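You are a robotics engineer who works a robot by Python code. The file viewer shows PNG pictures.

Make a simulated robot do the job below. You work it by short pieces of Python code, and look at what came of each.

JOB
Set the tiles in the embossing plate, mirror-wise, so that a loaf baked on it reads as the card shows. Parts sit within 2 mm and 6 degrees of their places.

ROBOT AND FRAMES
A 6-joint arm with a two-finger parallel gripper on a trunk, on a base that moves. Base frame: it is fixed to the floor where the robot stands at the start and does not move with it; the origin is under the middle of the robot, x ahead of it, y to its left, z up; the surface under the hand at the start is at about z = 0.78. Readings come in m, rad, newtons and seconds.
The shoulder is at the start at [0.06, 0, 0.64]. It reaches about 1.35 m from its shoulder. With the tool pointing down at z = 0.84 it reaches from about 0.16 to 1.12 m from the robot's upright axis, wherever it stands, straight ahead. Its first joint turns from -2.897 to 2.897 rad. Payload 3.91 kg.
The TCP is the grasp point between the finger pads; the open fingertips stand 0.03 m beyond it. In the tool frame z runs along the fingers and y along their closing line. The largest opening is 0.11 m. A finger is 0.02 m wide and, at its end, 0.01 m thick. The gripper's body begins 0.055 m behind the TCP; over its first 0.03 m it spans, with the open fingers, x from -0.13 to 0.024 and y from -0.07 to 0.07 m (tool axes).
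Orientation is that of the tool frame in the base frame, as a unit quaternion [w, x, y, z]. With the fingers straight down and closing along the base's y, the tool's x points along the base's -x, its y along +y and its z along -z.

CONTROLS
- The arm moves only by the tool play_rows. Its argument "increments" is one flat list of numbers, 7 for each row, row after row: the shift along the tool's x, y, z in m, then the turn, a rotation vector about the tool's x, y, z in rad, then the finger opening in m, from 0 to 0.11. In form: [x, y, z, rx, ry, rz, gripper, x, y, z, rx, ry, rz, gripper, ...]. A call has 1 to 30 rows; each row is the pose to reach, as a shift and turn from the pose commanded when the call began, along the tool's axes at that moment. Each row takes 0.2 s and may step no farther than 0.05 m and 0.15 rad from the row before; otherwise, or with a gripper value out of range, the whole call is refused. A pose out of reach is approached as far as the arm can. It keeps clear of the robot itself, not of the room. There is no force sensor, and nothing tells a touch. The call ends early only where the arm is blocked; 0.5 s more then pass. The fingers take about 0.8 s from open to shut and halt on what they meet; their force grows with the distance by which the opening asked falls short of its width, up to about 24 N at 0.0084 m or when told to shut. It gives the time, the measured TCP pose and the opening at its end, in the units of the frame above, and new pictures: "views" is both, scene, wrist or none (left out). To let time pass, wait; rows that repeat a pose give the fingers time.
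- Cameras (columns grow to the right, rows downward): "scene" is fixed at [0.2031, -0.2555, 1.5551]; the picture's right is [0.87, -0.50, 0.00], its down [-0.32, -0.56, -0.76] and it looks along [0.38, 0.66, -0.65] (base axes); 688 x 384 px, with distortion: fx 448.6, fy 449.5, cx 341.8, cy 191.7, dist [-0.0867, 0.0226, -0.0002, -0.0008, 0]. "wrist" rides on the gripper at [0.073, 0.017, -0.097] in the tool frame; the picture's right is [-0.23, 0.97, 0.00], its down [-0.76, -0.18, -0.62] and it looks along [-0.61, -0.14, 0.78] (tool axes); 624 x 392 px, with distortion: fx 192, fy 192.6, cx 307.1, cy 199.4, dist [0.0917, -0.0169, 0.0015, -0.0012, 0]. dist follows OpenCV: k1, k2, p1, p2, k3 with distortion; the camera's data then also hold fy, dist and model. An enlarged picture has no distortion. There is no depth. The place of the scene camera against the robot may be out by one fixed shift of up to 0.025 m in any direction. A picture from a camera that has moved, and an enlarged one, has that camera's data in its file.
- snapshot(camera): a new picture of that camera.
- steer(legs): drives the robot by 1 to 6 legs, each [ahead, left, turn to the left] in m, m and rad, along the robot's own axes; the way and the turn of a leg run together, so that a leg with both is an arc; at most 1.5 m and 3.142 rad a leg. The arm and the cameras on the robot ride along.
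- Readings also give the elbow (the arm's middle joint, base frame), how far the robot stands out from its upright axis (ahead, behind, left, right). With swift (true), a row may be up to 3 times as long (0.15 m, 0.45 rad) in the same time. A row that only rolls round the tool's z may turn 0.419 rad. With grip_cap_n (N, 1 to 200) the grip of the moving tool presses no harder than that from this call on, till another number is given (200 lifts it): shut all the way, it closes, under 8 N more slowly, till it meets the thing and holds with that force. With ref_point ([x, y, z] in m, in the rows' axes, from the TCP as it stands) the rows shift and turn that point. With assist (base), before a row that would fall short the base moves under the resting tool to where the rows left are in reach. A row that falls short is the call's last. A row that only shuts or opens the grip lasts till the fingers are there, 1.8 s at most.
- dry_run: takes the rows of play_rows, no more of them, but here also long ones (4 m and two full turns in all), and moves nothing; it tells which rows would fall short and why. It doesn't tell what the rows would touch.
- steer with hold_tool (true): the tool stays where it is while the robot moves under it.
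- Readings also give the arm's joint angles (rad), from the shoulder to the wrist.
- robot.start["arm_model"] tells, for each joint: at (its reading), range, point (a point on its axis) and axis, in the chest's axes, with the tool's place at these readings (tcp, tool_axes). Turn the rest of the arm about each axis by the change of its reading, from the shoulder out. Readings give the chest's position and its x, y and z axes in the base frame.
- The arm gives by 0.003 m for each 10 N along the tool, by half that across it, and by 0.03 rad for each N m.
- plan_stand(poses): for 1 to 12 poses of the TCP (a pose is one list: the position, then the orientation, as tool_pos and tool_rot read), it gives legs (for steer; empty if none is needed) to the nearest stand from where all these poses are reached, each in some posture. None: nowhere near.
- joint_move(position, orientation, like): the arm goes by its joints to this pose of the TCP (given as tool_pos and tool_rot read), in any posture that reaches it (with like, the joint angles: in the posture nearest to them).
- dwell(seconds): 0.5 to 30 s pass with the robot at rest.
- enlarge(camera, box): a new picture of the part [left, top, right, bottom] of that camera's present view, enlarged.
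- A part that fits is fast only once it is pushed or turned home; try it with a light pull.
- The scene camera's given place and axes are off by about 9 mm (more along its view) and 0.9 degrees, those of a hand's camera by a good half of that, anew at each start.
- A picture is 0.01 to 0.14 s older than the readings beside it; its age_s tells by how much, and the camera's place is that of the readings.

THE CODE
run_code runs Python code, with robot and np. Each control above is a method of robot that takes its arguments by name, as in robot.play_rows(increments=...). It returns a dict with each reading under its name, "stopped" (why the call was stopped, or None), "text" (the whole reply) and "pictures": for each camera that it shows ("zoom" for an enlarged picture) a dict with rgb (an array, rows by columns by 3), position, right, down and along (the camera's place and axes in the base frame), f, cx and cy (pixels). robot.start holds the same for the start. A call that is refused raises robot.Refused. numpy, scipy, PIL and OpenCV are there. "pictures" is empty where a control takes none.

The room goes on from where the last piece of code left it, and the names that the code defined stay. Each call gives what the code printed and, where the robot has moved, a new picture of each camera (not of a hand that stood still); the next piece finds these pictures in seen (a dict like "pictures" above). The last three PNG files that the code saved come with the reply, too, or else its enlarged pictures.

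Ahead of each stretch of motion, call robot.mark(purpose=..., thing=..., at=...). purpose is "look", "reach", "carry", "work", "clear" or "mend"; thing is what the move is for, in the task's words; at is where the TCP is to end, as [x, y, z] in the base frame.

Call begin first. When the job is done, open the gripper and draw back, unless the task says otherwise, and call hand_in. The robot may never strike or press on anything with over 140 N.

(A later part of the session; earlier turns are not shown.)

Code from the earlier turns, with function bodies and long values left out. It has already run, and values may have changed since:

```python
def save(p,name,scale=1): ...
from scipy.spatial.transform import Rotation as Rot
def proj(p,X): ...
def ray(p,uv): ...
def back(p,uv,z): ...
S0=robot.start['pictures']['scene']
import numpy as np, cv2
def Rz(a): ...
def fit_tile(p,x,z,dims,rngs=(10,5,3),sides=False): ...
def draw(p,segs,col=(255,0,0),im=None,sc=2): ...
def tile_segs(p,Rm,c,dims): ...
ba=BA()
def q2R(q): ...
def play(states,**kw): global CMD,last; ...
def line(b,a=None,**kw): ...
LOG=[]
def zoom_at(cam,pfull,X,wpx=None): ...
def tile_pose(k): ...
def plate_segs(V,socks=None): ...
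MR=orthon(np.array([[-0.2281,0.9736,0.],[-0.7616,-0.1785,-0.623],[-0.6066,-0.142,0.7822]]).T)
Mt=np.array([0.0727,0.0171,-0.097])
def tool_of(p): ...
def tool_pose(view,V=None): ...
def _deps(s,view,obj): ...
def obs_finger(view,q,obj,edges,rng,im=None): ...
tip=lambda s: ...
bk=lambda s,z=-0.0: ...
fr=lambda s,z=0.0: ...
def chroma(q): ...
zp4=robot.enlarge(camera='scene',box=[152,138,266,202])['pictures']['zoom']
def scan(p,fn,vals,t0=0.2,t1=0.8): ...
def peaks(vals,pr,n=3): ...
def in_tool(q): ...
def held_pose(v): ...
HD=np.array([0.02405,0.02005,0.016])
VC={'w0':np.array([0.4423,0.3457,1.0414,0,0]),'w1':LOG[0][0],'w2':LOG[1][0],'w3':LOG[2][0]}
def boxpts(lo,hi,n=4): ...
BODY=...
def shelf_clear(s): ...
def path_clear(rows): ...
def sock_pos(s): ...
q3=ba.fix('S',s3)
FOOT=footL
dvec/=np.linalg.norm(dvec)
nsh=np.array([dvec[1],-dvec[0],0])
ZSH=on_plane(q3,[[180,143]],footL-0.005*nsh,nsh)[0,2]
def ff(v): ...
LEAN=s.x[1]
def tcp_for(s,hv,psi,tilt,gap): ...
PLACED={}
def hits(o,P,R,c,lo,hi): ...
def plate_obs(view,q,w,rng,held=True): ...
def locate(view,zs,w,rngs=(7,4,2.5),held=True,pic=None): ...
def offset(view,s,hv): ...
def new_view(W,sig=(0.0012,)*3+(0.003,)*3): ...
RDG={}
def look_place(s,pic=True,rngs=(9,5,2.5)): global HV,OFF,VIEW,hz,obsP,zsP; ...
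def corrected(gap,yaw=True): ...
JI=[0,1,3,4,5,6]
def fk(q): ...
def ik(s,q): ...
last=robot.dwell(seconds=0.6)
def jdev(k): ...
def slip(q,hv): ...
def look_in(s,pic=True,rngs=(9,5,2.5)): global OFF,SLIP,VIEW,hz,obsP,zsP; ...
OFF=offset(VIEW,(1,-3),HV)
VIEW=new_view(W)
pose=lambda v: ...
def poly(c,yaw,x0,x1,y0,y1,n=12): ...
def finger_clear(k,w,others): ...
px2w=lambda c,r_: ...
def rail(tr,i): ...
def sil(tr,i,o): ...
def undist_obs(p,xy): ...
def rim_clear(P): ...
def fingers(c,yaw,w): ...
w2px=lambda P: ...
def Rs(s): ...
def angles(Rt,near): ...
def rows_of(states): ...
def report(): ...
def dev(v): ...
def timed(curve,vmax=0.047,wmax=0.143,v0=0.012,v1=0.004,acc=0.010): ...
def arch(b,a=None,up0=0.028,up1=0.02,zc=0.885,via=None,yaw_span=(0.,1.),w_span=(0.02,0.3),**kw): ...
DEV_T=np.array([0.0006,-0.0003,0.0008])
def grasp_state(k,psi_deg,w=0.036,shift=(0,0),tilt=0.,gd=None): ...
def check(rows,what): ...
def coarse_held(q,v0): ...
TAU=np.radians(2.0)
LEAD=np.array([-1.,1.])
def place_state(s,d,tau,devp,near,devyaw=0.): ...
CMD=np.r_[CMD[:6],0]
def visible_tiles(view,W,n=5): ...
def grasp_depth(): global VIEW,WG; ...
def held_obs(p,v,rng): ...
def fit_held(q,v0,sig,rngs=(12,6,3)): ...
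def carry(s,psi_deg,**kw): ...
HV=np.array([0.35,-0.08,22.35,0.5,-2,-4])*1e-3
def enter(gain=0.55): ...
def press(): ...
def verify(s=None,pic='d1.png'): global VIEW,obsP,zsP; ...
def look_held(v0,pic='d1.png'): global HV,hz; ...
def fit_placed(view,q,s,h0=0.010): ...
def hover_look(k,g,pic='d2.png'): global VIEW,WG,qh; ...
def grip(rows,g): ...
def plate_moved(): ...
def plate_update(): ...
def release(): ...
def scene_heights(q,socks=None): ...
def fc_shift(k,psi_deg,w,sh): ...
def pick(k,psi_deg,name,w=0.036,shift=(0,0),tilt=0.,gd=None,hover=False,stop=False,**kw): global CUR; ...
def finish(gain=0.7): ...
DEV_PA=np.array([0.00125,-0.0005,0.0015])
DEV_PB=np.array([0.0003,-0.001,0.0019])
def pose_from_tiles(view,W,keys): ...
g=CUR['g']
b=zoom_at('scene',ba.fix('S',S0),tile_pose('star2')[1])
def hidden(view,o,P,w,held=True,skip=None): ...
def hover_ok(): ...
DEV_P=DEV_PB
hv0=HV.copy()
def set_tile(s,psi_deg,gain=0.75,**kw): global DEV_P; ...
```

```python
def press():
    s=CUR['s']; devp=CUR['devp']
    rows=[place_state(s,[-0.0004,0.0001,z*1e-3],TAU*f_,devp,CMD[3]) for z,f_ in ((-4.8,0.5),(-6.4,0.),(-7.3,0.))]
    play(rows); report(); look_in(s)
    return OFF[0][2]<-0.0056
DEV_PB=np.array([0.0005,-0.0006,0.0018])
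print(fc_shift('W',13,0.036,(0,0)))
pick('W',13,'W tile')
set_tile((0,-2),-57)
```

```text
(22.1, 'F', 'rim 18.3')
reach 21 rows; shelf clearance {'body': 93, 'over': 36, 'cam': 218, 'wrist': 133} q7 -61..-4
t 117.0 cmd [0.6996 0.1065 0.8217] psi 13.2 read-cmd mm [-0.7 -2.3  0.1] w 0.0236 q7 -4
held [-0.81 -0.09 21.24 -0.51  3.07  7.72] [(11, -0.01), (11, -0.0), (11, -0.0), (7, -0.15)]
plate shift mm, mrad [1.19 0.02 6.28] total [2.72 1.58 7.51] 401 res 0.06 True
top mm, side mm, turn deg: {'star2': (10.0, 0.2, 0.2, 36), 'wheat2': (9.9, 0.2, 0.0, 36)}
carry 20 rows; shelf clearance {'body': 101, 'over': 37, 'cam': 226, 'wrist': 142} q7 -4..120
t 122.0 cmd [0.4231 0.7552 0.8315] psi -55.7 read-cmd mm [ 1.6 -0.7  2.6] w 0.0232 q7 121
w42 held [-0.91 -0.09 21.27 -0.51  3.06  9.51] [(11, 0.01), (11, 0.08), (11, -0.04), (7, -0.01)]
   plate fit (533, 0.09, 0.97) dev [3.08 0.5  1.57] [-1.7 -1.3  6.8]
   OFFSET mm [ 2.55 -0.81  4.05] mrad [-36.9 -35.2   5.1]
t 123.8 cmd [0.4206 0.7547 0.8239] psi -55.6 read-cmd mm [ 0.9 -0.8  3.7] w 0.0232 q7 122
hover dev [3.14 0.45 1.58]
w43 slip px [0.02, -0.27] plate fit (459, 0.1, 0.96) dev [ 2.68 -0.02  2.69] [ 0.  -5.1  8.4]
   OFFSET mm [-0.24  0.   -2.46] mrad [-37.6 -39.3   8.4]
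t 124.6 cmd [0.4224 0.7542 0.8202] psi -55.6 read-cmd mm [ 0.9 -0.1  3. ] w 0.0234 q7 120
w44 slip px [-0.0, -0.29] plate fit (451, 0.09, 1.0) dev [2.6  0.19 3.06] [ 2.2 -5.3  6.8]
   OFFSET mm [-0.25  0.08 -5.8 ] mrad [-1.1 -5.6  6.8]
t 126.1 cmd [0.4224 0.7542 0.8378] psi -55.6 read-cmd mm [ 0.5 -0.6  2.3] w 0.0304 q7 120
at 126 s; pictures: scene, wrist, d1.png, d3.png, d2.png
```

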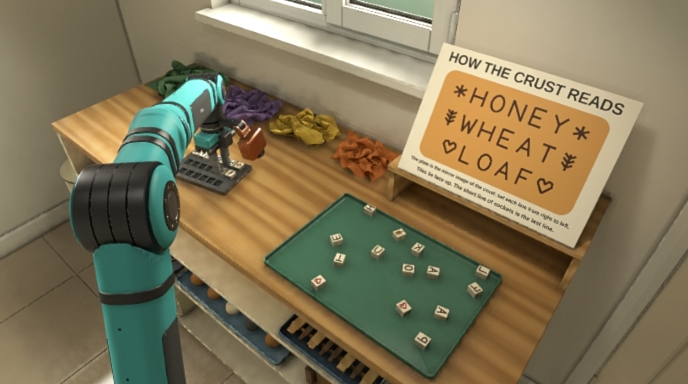

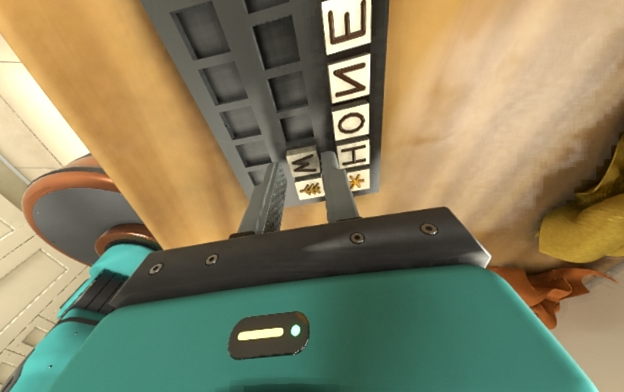

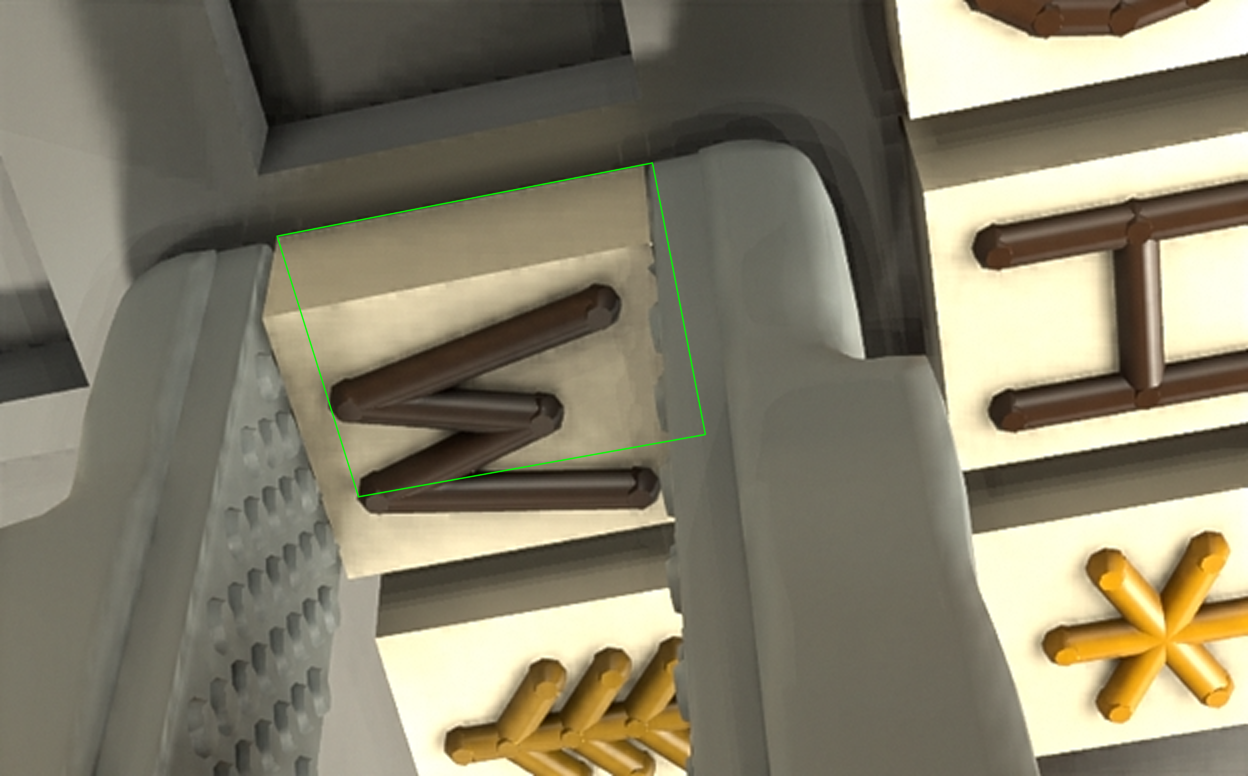

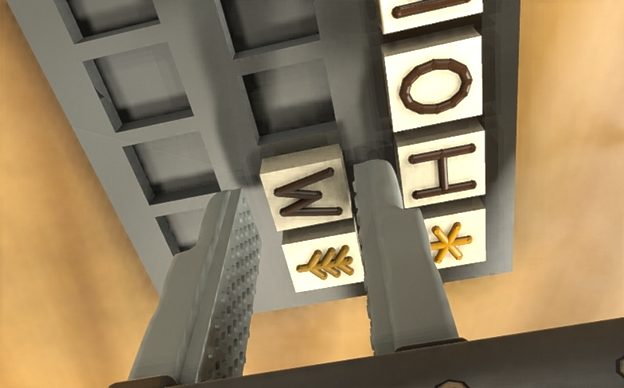

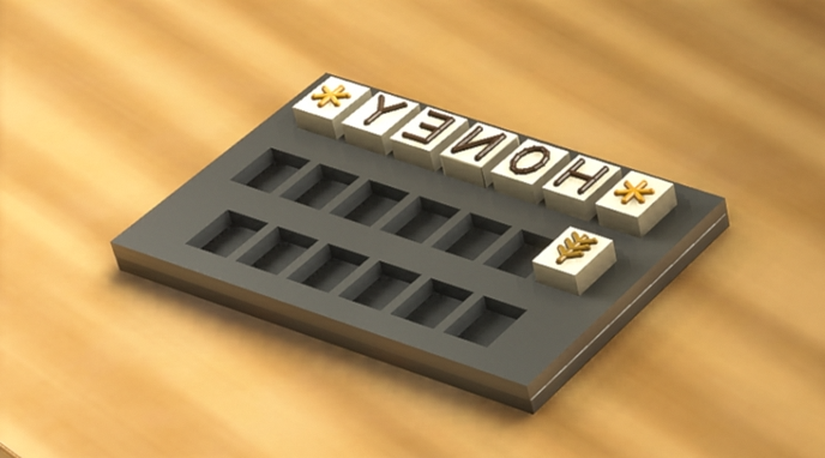

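```python
import glob,os
print([ (l[1]['clock'],l[1]['robot x, y, heading'],l[1]['chest position']) for l in LOG[::8]])
V0=ba.val['plate'].copy()
q=robot.enlarge(camera='scene',box=[152,138,266,202])['pictures']['zoom']; p=ba.fix('S',q); save(draw(p,plate_segs(ba.val)),'d1.png')
ref=np.asarray(zp4['rgb']).astype(np.float32).mean(2)
def bgshift(im):
    a=np.asarray(im).astype(np.float32).mean(2); out=[]
    for sl in ((slice(0,120),slice(480,688)),(slice(290,382),slice(0,150))):
        out.append(np.round(cv2.phaseCorrelate(np.ascontiguousarray(ref[sl]),np.ascontiguousarray(a[sl]),cv2.createHanningWindow(ref[sl].shape[::-1],cv2.CV_32F))[0],2))
    return out
a=robot.enlarge(camera='scene',box=[400,245,514,309])['pictures']['zoom']; p=ba.fix('S',a)
for k in ('L','F','A2'):
    x,ob,e=fit_tile(p,ba.val['t_'+k],ba.val['zt'][0],ba.val['dims'],rngs=(5,3)); print(k,((x-ba.val['t_'+k])*1e3).round(2),len(ob),e)
for v in sorted(RDG,key=lambda s:int(s[1:])):
    if int(v[1:])>=24 and VC[v][1]>0.6: print(v,RDG[v]['clock'],'dev',*dev(v),'view corr',(np.array(tool_pose(v)[0])-tool_of(dict(position=ba.views[v][1],right=ba.views[v][2][:,0],down=ba.views[v][2][:,1],along=ba.views[v][2][:,2]))[0])*1e3,ba.val['v_'+v][3:]@MR.T*1e3)
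```

```text
[(1.9, [-0.0015, 0.0037, 0.003], [0.061, 0.0006, 0.6386]), (15.1, [-0.0015, 0.0037, 0.003], [0.0631, 0.0022, 0.6392]), (35.7, [-0.0015, 0.0037, 0.003], [0.0625, 0.0016, 0.6395]), (55.8, [-0.0015, 0.0037, 0.003], [0.0618, 0.0028, 0.6395]), (75.7, [-0.0015, 0.0037, 0.003], [0.0609, 0.0006, 0.6403]), (95.2, [-0.0015, 0.0037, 0.003], [0.0623, 0.0026, 0.6391]), (111.4, [-0.0015, 0.0037, 0.003], [0.0622, 0.003, 0.6384])]
L [ 0.    0.   -0.22] 36 0.11571215260404238
F [ 0.    0.01 -0.56] 36 0.03834332193677474
A2 [-0.02 -0.01  0.93] 36 0.046032517179888995
w24 54.0 dev [ 1.54 -0.36  1.4 ] [-0.7  1.2  1.7] view corr [-0.5691  1.0846 -0.4143] [-1.4186  0.3354 -0.7334]
w25 55.8 dev [ 2.04 -0.17  1.9 ] [-2.5 -0.9 -0.5] view corr [-0.4308  0.6528 -1.4812] [-1.1242 -1.5157  0.284 ]
w26 56.7 dev [ 1.5  -0.16  2.64] [-0.1 -1.6 -0.3] view corr [0.7649 0.9405 0.8939] [-0.995  -1.6747 -0.454 ]
w27 58.3 dev [ 0.49 -0.2   1.15] [-0.5  0.3 -0.7] view corr [-0.9154  0.7633 -0.9042] [-0.7768  1.4789  0.916 ]
w28 67.1 dev [ 1.14 -1.15  1.38] [ 2.4 -2.8  2.6] view corr [-0.1777  0.1151 -1.1199] [-1.0796 -1.0902  1.0913]
w29 68.9 dev [ 1.78 -0.73  1.33] [ 0.5 -3.5  1.1] view corr [ 0.4799  0.6446 -0.8278] [-0.687  -0.0264 -0.6403]
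w30 70.0 dev [ 1.34 -0.61  2.73] [ 1.6 -1.9 -0.4] view corr [1.7019 0.5589 0.0413] [-1.2288 -0.0782  2.8798]
w32 81.9 dev [-0.03 -1.12  1.87] [ 2.5 -1.9 -1.1] view corr [ 0.9728  0.2393 -1.2166] [ 1.6793 -0.2499 -0.207 ]
w33 83.6 dev [ 0.97 -0.99  2.45] [ 2.2  1.  -1.2] view corr [ 0.9254 -0.9327 -0.8001] [-1.9023  0.0359  0.126 ]
w34 84.5 dev [ 0.43 -1.05  3.27] [ 4.6 -0.8  4.7] view corr [-0.9421  0.5732 -0.7663] [ 0.0099 -1.8039 -8.3225]
w36 95.2 dev [-1.22 -1.32  2.89] [-1.5  0.8  7.2] view corr [-1.5983  0.2259 -0.6463] [ 0.0335  0.6986 -8.1372]
w37 97.0 dev [-0.48 -1.45  2.33] [-0.8  0.3  5.2] view corr [-0.9925 -0.9107  0.2436] [ 0.1665  0.6669 -8.6472]
w38 97.8 dev [-0.65 -1.14  3.96] [-0.5 -2.3  5. ] view corr [-1.9521 -0.4407  0.2514] [ 0.6701 -1.7139 -6.5518]
w39 107.2 dev [ 0.78 -0.23  1.59] [ 2.6  3.  -2.6] view corr [-0.2022 -0.0297 -0.0136] [ 0.4734 -0.2652 -0.136 ]
w40 108.7 dev [ 1.34 -0.52  2.64] [ 2.1  2.9 -3.1] view corr [-0.524   0.2308  0.0122] [ 0.3662 -0.9995  0.0383]
w41 109.7 dev [ 0.92 -0.5   2.95] [ 6.2  0.1 -1.7] view corr [-0.131   0.4171 -0.7532] [-1.6947 -0.0197  2.2762]
w42 122.0 dev [3.08 0.5  1.57] [-1.7 -1.3  6.8] view corr [ 0.4396  0.6538 -0.185 ] [-1.9768  0.471  -0.8707]
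w43 123.8 dev [ 2.68 -0.02  2.69] [ 0.  -5.1  8.4] view corr [ 0.9665 -0.0567 -0.1226] [ 0.4313 -0.1478 -3.8088]
w44 124.6 dev [2.6  0.19 3.06] [ 2.2 -5.3  6.8] view corr [1.7764 0.4266 1.1607] [-0.5157  1.3912 -4.3066]
at 126 s; pictures: d1.png
```

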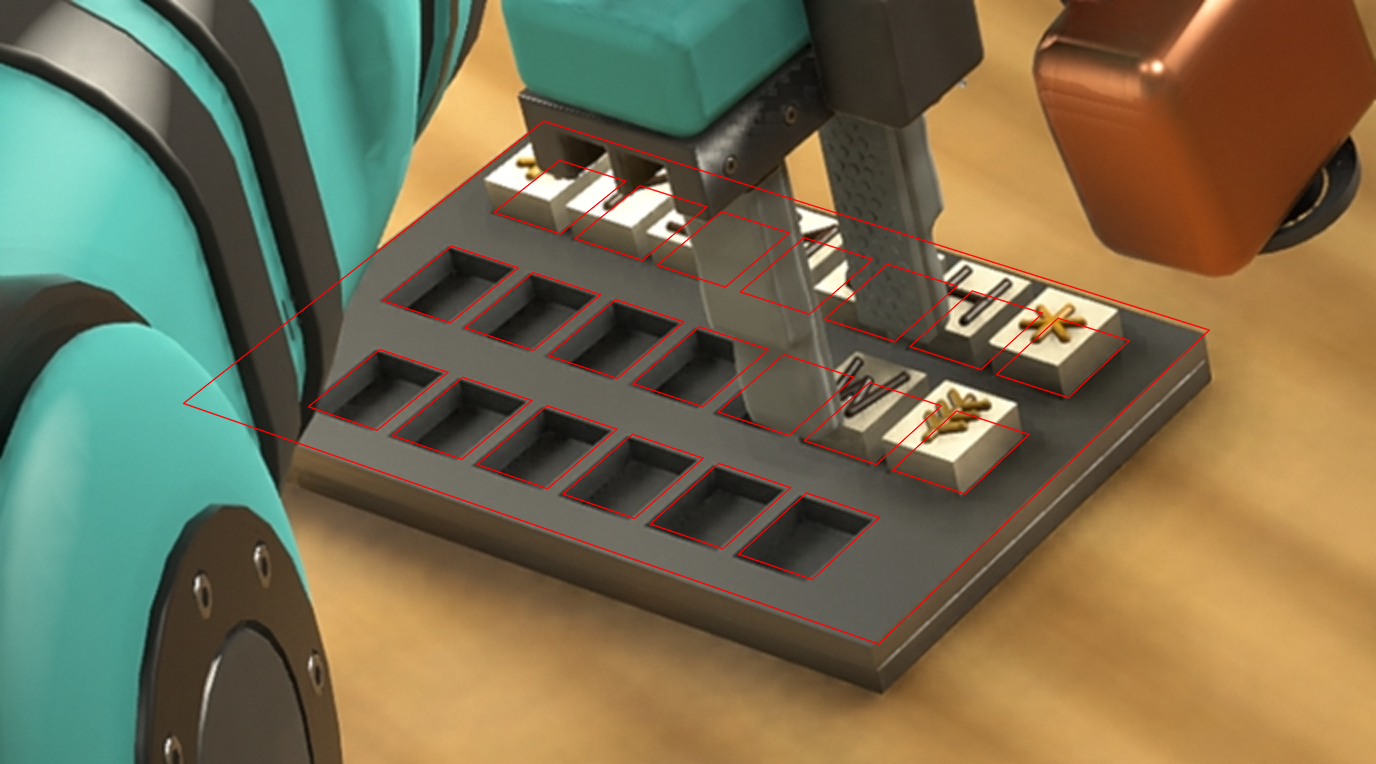

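```python
def shelf_clear(s):
    R=Rs(s); out={}
    for k,B in BODY.items():
        P=s[:3]+B@R.T; d=(P-FOOT)@nsh; a=(P-FOOT)@dvec; z=P[:,2]
        da=np.maximum(0,a-0.022)
        d1=np.sqrt(np.maximum(0,-0.006-d)**2+np.maximum(0,z-ZSH)**2+da**2)
        dc=np.maximum(0,(0.004-d)*np.cos(LEAN)+(z-ZSH)*np.sin(LEAN))
        d2=np.sqrt(dc**2+np.maximum(0,a-0.0)**2+np.maximum(0,z-1.17)**2+np.maximum(0,ZSH-z)**2)
        out[k]=min(d1.min(),d2.min())
    return out
BODY['cam']=Mt+boxpts([-0.018,-0.018,-0.034],[0.018,0.018,0.003],4)@MR.T
qn=np.array(last['joint angles'])[JI]
for k,psi in (('H2',203),('L',-155),('F',177),('F',-3),('wheat1',87),('wheat1',-93),('A2',40)):
    for t in ((0,6,10,14) if psi not in(-3,40,87) else (0,-10,-15,-20)):
        g,opt=grasp_state(k,psi,0.036,(0,0),np.radians(t),0.0245)
        q0=qn.copy(); az=np.arctan2(g[1],g[0]-0.06); q0[0]=-az; q0[5]=az-g[3]
        print(k,psi,opt,'tilt',t,{a:round(b*1e3) for a,b in shelf_clear(g).items()},'q7 %.1f'%np.degrees(ik(g,q0)[5]))
```

```text
H2 203 B tilt 0 {'body': 40, 'over': 112, 'cam': 0, 'wrist': 55} q7 -169.2
H2 203 B tilt 6 {'body': 48, 'over': 116, 'cam': 16, 'wrist': 72} q7 -168.3
H2 203 B tilt 10 {'body': 53, 'over': 119, 'cam': 27, 'wrist': 82} q7 -167.5
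H2 203 B tilt 14 {'body': 58, 'over': 121, 'cam': 36, 'wrist': 91} q7 -166.5
L -155 A tilt 0 {'body': 44, 'over': 117, 'cam': 2, 'wrist': 60} q7 164.6
L -155 A tilt 6 {'body': 52, 'over': 121, 'cam': 20, 'wrist': 77} q7 163.2
L -155 A tilt 10 {'body': 57, 'over': 123, 'cam': 31, 'wrist': 87} q7 162.1
L -155 A tilt 14 {'body': 62, 'over': 125, 'cam': 40, 'wrist': 95} q7 160.7
F 177 A tilt 0 {'body': 73, 'over': 144, 'cam': 51, 'wrist': 91} q7 -168.8
F 177 A tilt 6 {'body': 80, 'over': 148, 'cam': 65, 'wrist': 105} q7 -167.7
F 177 A tilt 10 {'body': 85, 'over': 150, 'cam': 75, 'wrist': 114} q7 -166.8
F 177 A tilt 14 {'body': 90, 'over': 152, 'cam': 84, 'wrist': 123} q7 -165.7
F -3 B tilt 0 {'body': 45, 'over': 0, 'cam': 171, 'wrist': 91} q7 11.2
F -3 B tilt -10 {'body': 60, 'over': 12, 'cam': 184, 'wrist': 114} q7 13.2
F -3 B tilt -15 {'body': 67, 'over': 24, 'cam': 188, 'wrist': 125} q7 14.6
F -3 B tilt -20 {'body': 75, 'over': 36, 'cam': 189, 'wrist': 136} q7 16.4
wheat1 87 A tilt 0 {'body': 6, 'over': 0, 'cam': 123, 'wrist': 67} q7 -60.6
wheat1 87 A tilt -10 {'body': 12, 'over': 11, 'cam': 128, 'wrist': 79} q7 -67.9
wheat1 87 A tilt -15 {'body': 16, 'over': 19, 'cam': 128, 'wrist': 85} q7 -72.2
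wheat1 87 A tilt -20 {'body': 20, 'over': 27, 'cam': 126, 'wrist': 89} q7 -76.9
wheat1 -93 B tilt 0 {'body': 21, 'over': 63, 'cam': 34, 'wrist': 67} q7 119.4
wheat1 -93 B tilt 6 {'body': 24, 'over': 64, 'cam': 42, 'wrist': 74} q7 115.2
wheat1 -93 B tilt 10 {'body': 27, 'over': 65, 'cam': 48, 'wrist': 79} q7 112.1
wheat1 -93 B tilt 14 {'body': 29, 'over': 66, 'cam': 53, 'wrist': 84} q7 108.7
A2 40 B tilt 0 {'body': 59, 'over': 2, 'cam': 202, 'wrist': 103} q7 -24.1
A2 40 B tilt -10 {'body': 75, 'over': 21, 'cam': 213, 'wrist': 127} q7 -28.3
A2 40 B tilt -15 {'body': 83, 'over': 34, 'cam': 217, 'wrist': 139} q7 -31.2
A2 40 B tilt -20 {'body': 91, 'over': 46, 'cam': 220, 'wrist': 151} q7 -34.8
at 126 s; pictures: none, as the robot has not moved
```

```python
def check(rows,what):
    c=path_clear(rows); q=np.array(last['joint angles'])[JI]; q7=[]
    for s in rows:
        Rt=Rs(s)
        for _ in range(8):
            p,R,J=fk(q); q=q+np.linalg.solve(J,np.r_[s[:3]-p,Rot.from_matrix(Rt@R.T).as_rotvec()])
        q7.append(np.degrees(q[5]))
    q7=np.array(q7)
    print(what,len(rows),'rows; shelf clearance',c,'q7 %.0f..%.0f'%(q7.min(),q7.max()))
    assert min(c.values())>=10 and abs(q7).max()<169.6
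    d=robot.dry_run(increments=rows_of(rows[:30]))['text']
    assert 'every row is in reach' in d,d
pick('H2',203,'H tile',w=0.033,tilt=np.radians(7),gd=0.0242,hover=True,stop=True,wmax=0.148)
b=robot.enlarge(camera='scene',box=[320,120,460,240])['pictures']['zoom']; save(b,'d3.png',1.5)
```

```text
reach 35 rows; shelf clearance {'body': 49, 'over': 117, 'cam': 19, 'wrist': 74} q7 -168..119
Traceback (most recent call last):
  File "code59", line 13, in <module>
    pick('H2',203,'H tile',w=0.033,tilt=np.radians(7),gd=0.0242,hover=True,stop=True,wmax=0.148)
    ~~~~^^^^^^^^^^^^^^^^^^^^^^^^^^^^^^^^^^^^^^^^^^^^^^^^^^^^^^^^^^^^^^^^^^^^^^^^^^^^^^^^^^^^^^^^
  File "code47", line 16, in pick
    rows=arch(h,**kw); check(np.vstack([rows,g]),'reach')
                       ~~~~~^^^^^^^^^^^^^^^^^^^^^^^^^^^^^
  File "code59", line 12, in check
    assert 'every row is in reach' in d,d
           ^^^^^^^^^^^^^^^^^^^^^^^^^^^^
AssertionError: would fall short: row 23, 24, 25, 26, 27, 28, 29, 30 (row 23: joint 6 at its end (1 is at the shoulder); short by 0.003 m and 1.85 rad; another posture of the arm reaches the last pose; with assist the robot looks for a place from which the rows are in reach)
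at 126 s; pictures: scene, wrist
```

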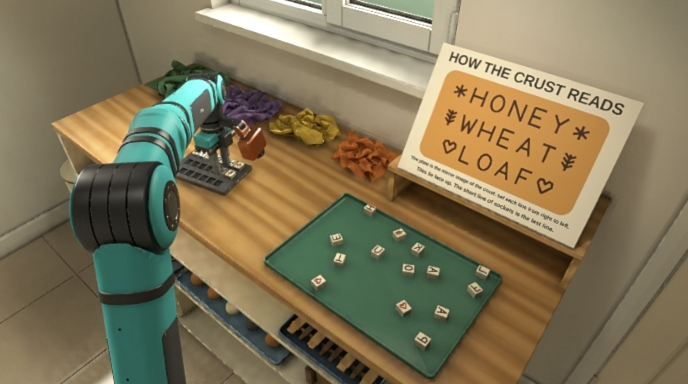

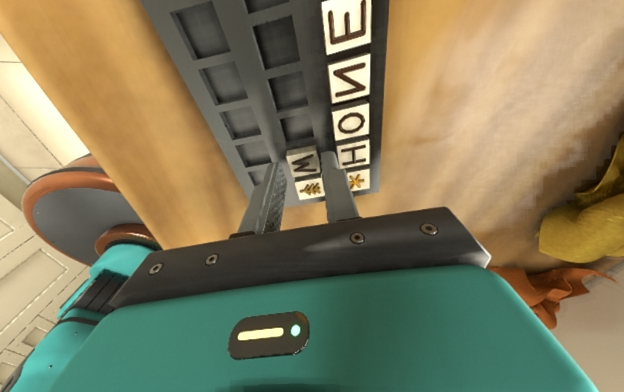

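```python
def rows_of(states):
    P0=CMD[:3]; R0=Rs(CMD); out=[]; prev=np.zeros(3)
    for s in states:
        rv=Rot.from_matrix(R0.T@Rs(s)).as_rotvec(); n=np.linalg.norm(rv)
        if n>1e-6:
            alt=rv*(1-2*np.pi/n)
            if np.linalg.norm(alt-prev)<np.linalg.norm(rv-prev): rv=alt
        assert np.linalg.norm(rv-prev)<0.1499,np.linalg.norm(rv-prev)
        prev=rv; out+=list(R0.T@(s[:3]-P0))+list(rv)+[float(np.clip(s[5],0,0.11))]
    return [float(v) for v in out]
pick('H2',203,'H tile',w=0.033,tilt=np.radians(7),gd=0.0242,hover=True,stop=True,wmax=0.145)
b=robot.enlarge(camera='scene',box=[320,120,460,240])['pictures']['zoom']; save(b,'d3.png',1.5)
```

```text
reach 35 rows; shelf clearance {'body': 49, 'over': 117, 'cam': 19, 'wrist': 74} q7 -168..118
t 134.1 cmd [0.6883 0.4241 0.8359] psi 203.1 read-cmd mm [ 0.1 -1.3  2.2] w 0.0334 q7 -168
hover over H2 dev mm [-0.29 -2.8   7.18] yaw mrad -8.0 25 res 0.26
Traceback (most recent call last):
  File "code60", line 11, in <module>
    pick('H2',203,'H tile',w=0.033,tilt=np.radians(7),gd=0.0242,hover=True,stop=True,wmax=0.145)
    ~~~~^^^^^^^^^^^^^^^^^^^^^^^^^^^^^^^^^^^^^^^^^^^^^^^^^^^^^^^^^^^^^^^^^^^^^^^^^^^^^^^^^^^^^^^^
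  File "code47", line 19, in pick
    play(list(rows)+[h]); report(); R=Rtool(g[3]); g[:3]-=R@(np.array([0.4,0.7,0.])*(R.T@(hover_look(k,g)-DEV_T)))
                                                                                          ~~~~~~~~~~^^^^^
  File "code44", line 25, in hover_look
    assert len(ob)>=22 and np.median(abs(s_.fun))<0.6 and np.linalg.norm(meas-DEV_T)<0.004
           ^^^^^^^^^^^^^^^^^^^^^^^^^^^^^^^^^^^^^^^^^^^^^^^^^^^^^^^^^^^^^^^^^^^^^^^^^^^^^^^
AssertionError
at 134 s; pictures: scene, wrist, d2.png
```

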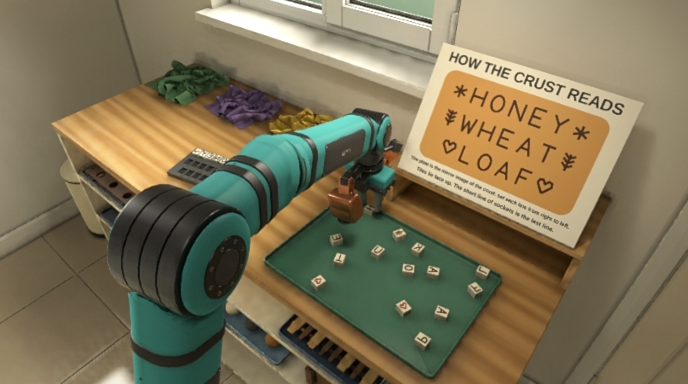

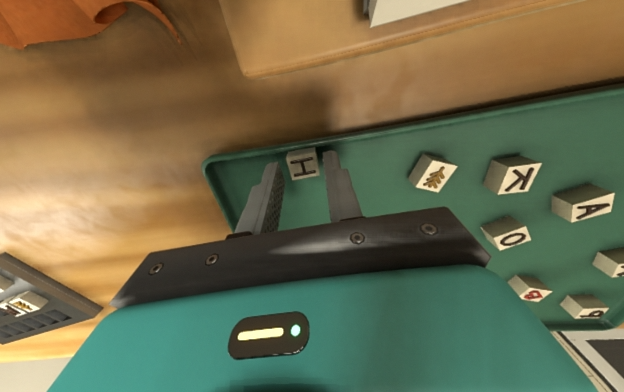

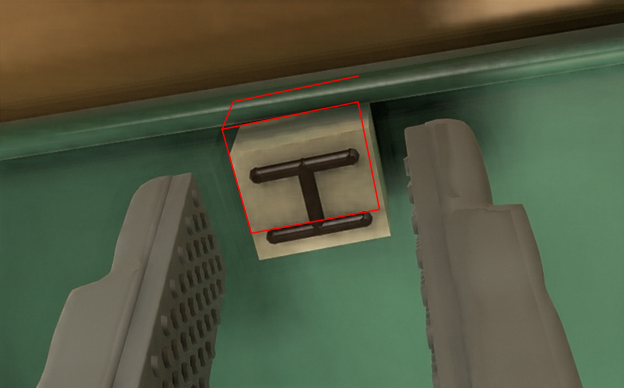

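```python
pose_from_tiles(VIEW,WG,['wheat1','K','A2','O1'])
p=ba.fix(VIEW,qh); save(draw(p,tile_segs(p,*tile_pose('H2'),HD)),'d2.png')
pt,Rt=tool_pose(VIEW); print(Rt.T@(tile_pose('H2')[1]-pt)*1e3, shelf_clear(CUR['g']))
pw=ba.fix(VIEW,WG); print('shelf corner in wrist view',(back(pw,[[244,75]],ZSH)[0]-FOOT)@np.c_[nsh,dvec],'card corner',(back(pw,[[368,27]],ZSH+0.002)[0]-FOOT)@np.c_[nsh,dvec])
```

```text
w45 ['wheat1', 'K', 'A2', 'O1'] res 0.05 dev [ 1.93 -0.31  1.41] [ 2.  -0.4  3.2]
[-2.909  -0.4597 37.5602] {'body': np.float64(0.049061822571438464), 'over': np.float64(0.11694208592787546), 'cam': np.float64(0.018741057643912193), 'wrist': np.float64(0.07429711453454155)}
shelf corner in wrist view [-0.0109  0.018 ] card corner [-0.0076 -0.0134]
at 134 s; pictures: d2.png
```

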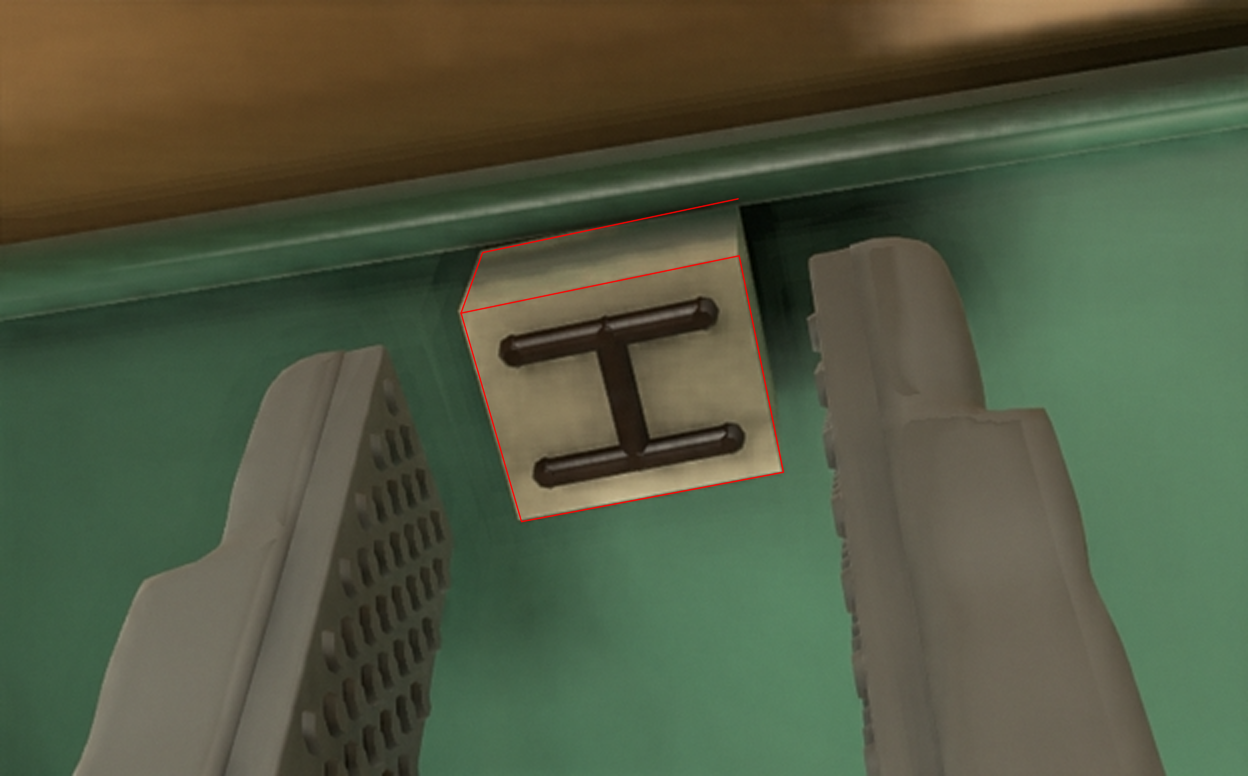

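```python
zc1=robot.enlarge(camera='wrist',box=[215,0,415,126])['pictures']['zoom']; save(zc1,'d1.png',2)
zc2=robot.enlarge(camera='scene',box=[350,130,464,194])['pictures']['zoom']; save(zc2,'d2.png',2)
def tri(*pu):
    A=np.zeros((3,3)); b=np.zeros(3)
    for p,uv in pu:
        d=ray(p,[uv])[0]; d/=np.linalg.norm(d); M=np.eye(3)-np.outer(d,d); A+=M; b+=M@p['position']
    X=np.linalg.solve(A,b); return X,[np.round(proj(p,X)[0]-uv,1) for p,uv in pu]
for nm,a_,b_ in (('shelf',(244,75),(180,143)),('card',(368,27),(236,150))):
    X,e=tri((pw,a_),(q3,b_)); print(nm,X,(X-FOOT)@np.c_[nsh,dvec],e)
print('camera',pw['position'],(pw['position']-FOOT)@np.c_[nsh,dvec])
```

```text
shelf [0.7507 0.4451 0.8934] [-0.0111  0.0162] [array([ 0.6, -0.4]), array([-0.4, -0.2])]
card [0.7627 0.4203 0.901 ] [-0.0086 -0.0112] [array([ 1.2, -1.6]), array([-0.6,  0.1])]
camera [0.7538 0.4286 0.9494] [-0.014  -0.0003]
at 134 s; pictures: d1.png, d2.png
```

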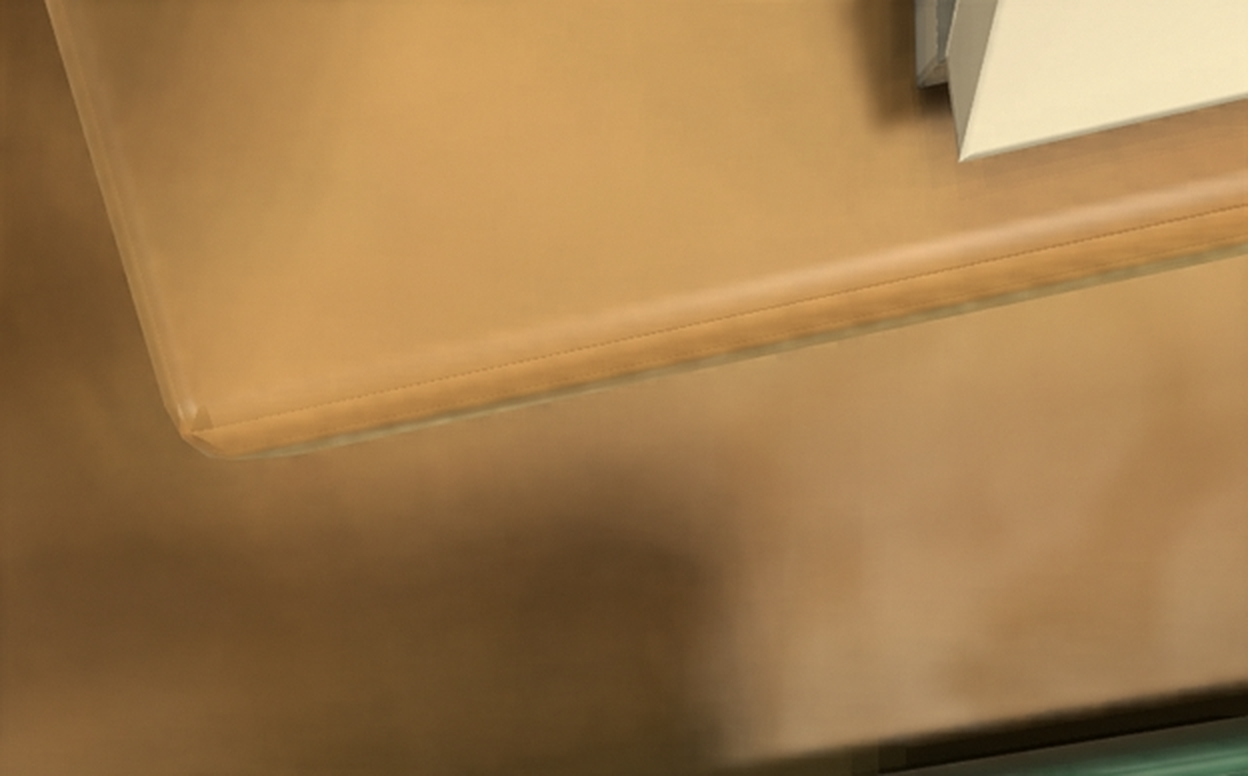

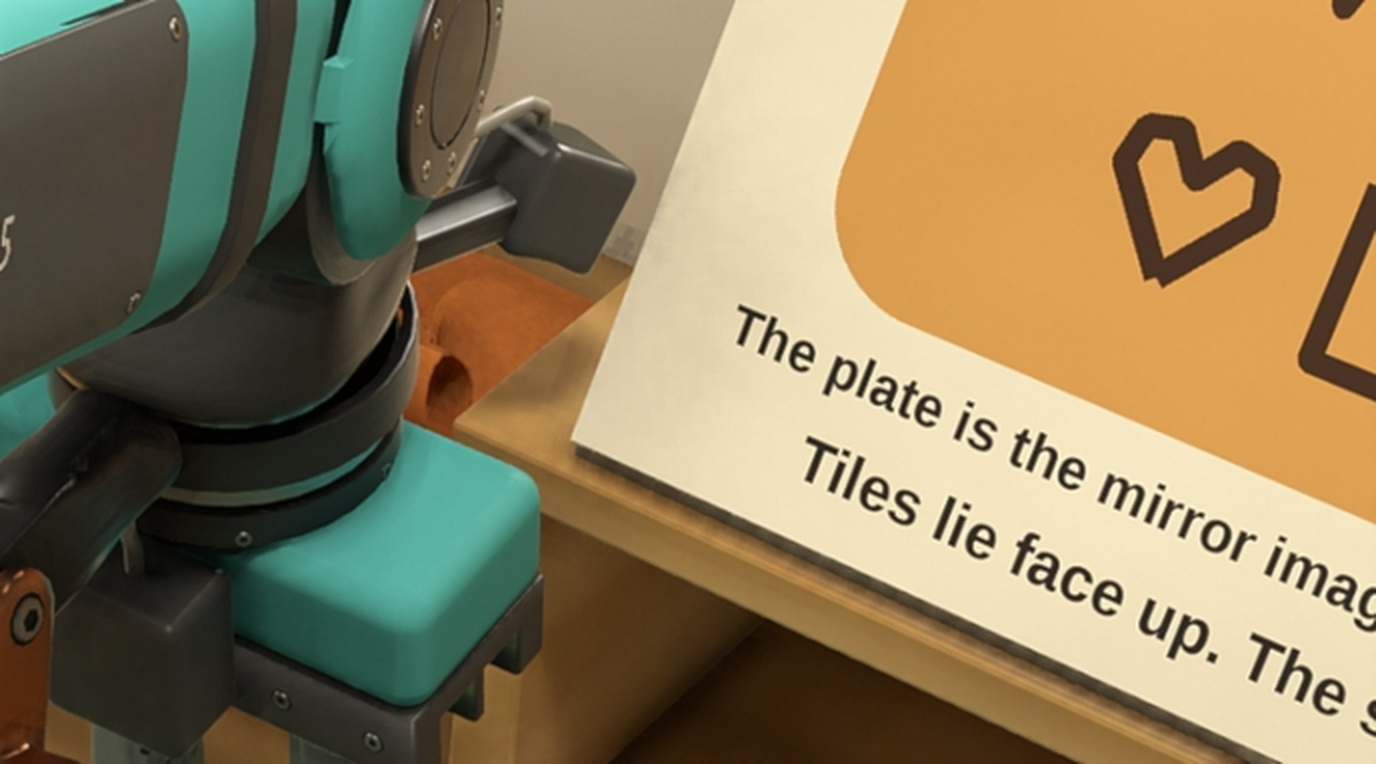

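```python
ZSH=0.895
def shelf_clear(s):
    R=Rs(s); out={}
    for k,B in BODY.items():
        P=s[:3]+B@R.T; d=(P-FOOT)@nsh; a=(P-FOOT)@dvec; z=P[:,2]
        da=np.maximum(0,a-0.018)
        d1=np.sqrt(np.maximum(0,-0.012-d)**2+np.maximum(0,z-ZSH)**2+da**2)
        dc=np.maximum(0,(-0.009-d)*np.cos(LEAN)+(z-0.901)*np.sin(LEAN))
        d2=np.sqrt(dc**2+np.maximum(0,a+0.008)**2+np.maximum(0,z-1.18)**2+np.maximum(0,ZSH-z)**2)
        out[k]=min(d1.min(),d2.min())
    return out
t_=np.radians(11); g,_=grasp_state('H2',203,0.033,(0,0),t_,0.0245); g[:3]-=0.7*(np.array([0.00193,-0.00031,0.0008])-DEV_T)
CUR['v0']=[0,0,0.0245,0,-t_,0]
rows=line(g,v0=0.004,v1=0.003,acc=0.002); print(path_clear(rows),shelf_clear(CMD))
grip(rows,g)
```

```text
{'body': 38, 'over': 104, 'cam': 11, 'wrist': 65} {'body': np.float64(0.03732398367264325), 'over': np.float64(0.10505831674413489), 'cam': np.float64(0.00898828316935149), 'wrist': np.float64(0.0631148598980793)}
t 135.9 cmd [0.6858 0.4235 0.823 ] psi 203.1 read-cmd mm [ 0.2 -1.3  1.4] w 0.0234 q7 -168
held [   0.3    -0.09   24.99   -0.43 -187.31    7.15] [(11, 0.0), (11, 0.03), (11, 0.08), (7, -0.05)]
at 136 s; pictures: scene, wrist, d1.png
```

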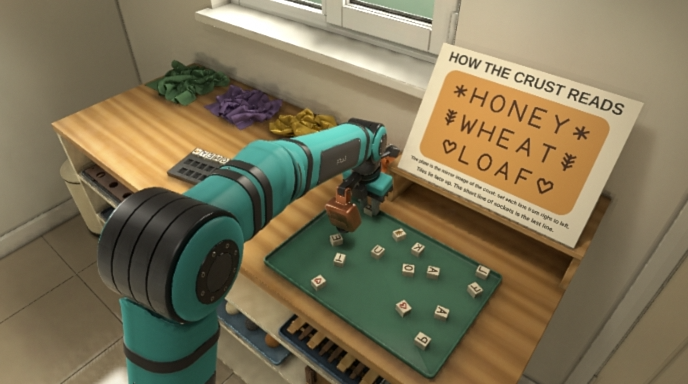

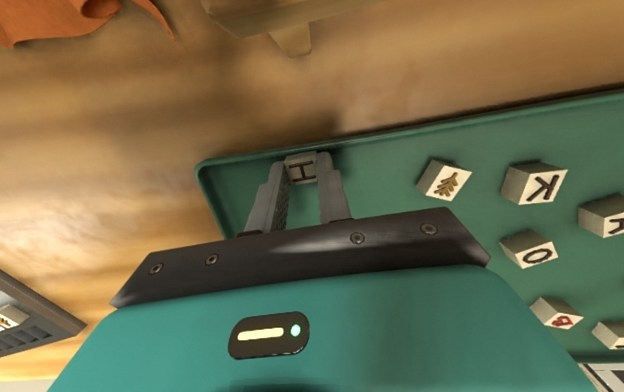

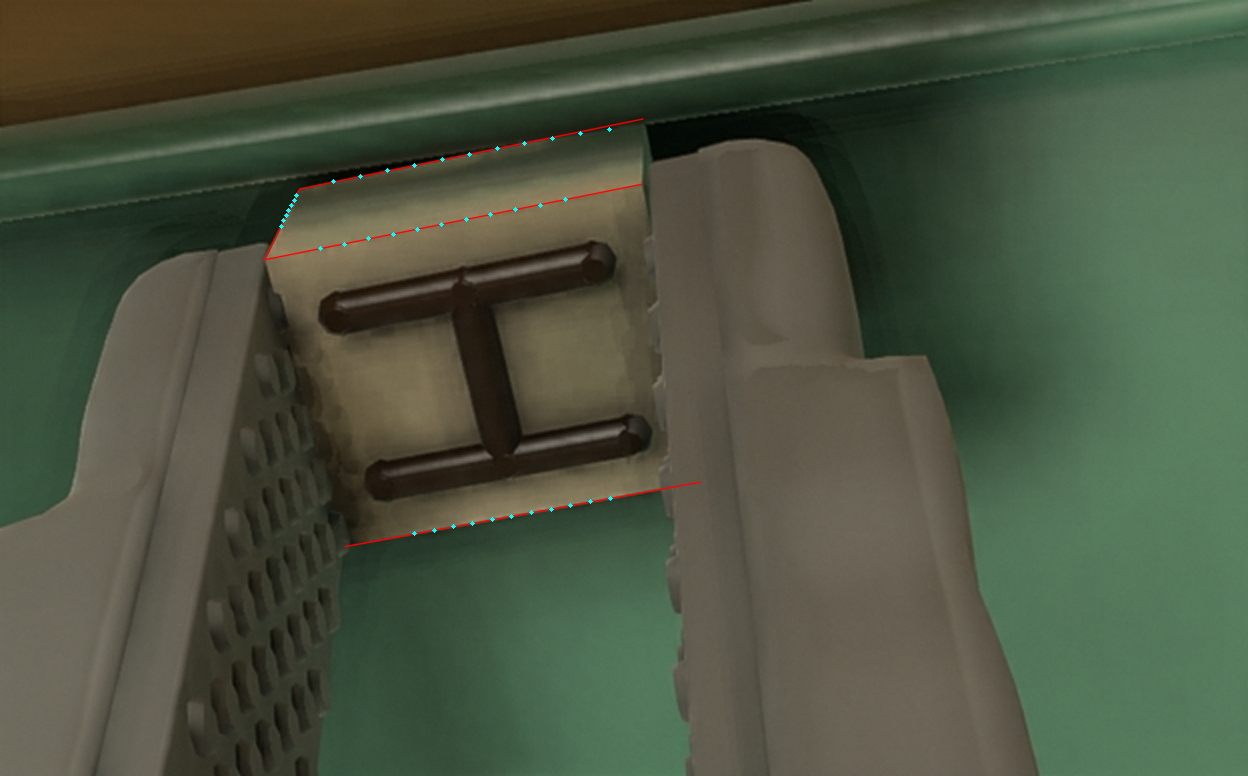

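```python
DEV_P=DEV_PB; q=plate_update(); hv0=HV.copy()
carry((0,-1),124,up1=0.024)
print('moved in fingers',((HV-hv0)*1e3).round(2),hover_ok())
```

```text
plate shift mm, mrad [-1.24 -0.08 -5.24] total [1.47 1.5  2.28] 284 res 0.07 True
carry 15 rows; shelf clearance {'body': 45, 'over': 109, 'cam': 22, 'wrist': 76} q7 -167..-53
t 139.4 cmd [0.406  0.7792 0.8343] psi 123.6 read-cmd mm [ 1.2 -1.5  4.1] w 0.0234 q7 -53
w46 held [   0.35   -0.07   24.96   -0.63 -187.42    6.1 ] [(11, 0.02), (11, -0.08), (11, 0.05), (7, 0.05)]
   plate fit (325, 0.06, 1.0) dev [ 2.02 -0.65  3.95] [0.1 0.7 4.1]
   OFFSET mm [ 1.67 -1.35  6.19] mrad [-34.3 -34.1   5.1]
moved in fingers [ 0.05  0.02 -0.03 -0.2  -0.11 -1.05] True
at 139 s; pictures: scene, wrist, d2.png, d1.png
```

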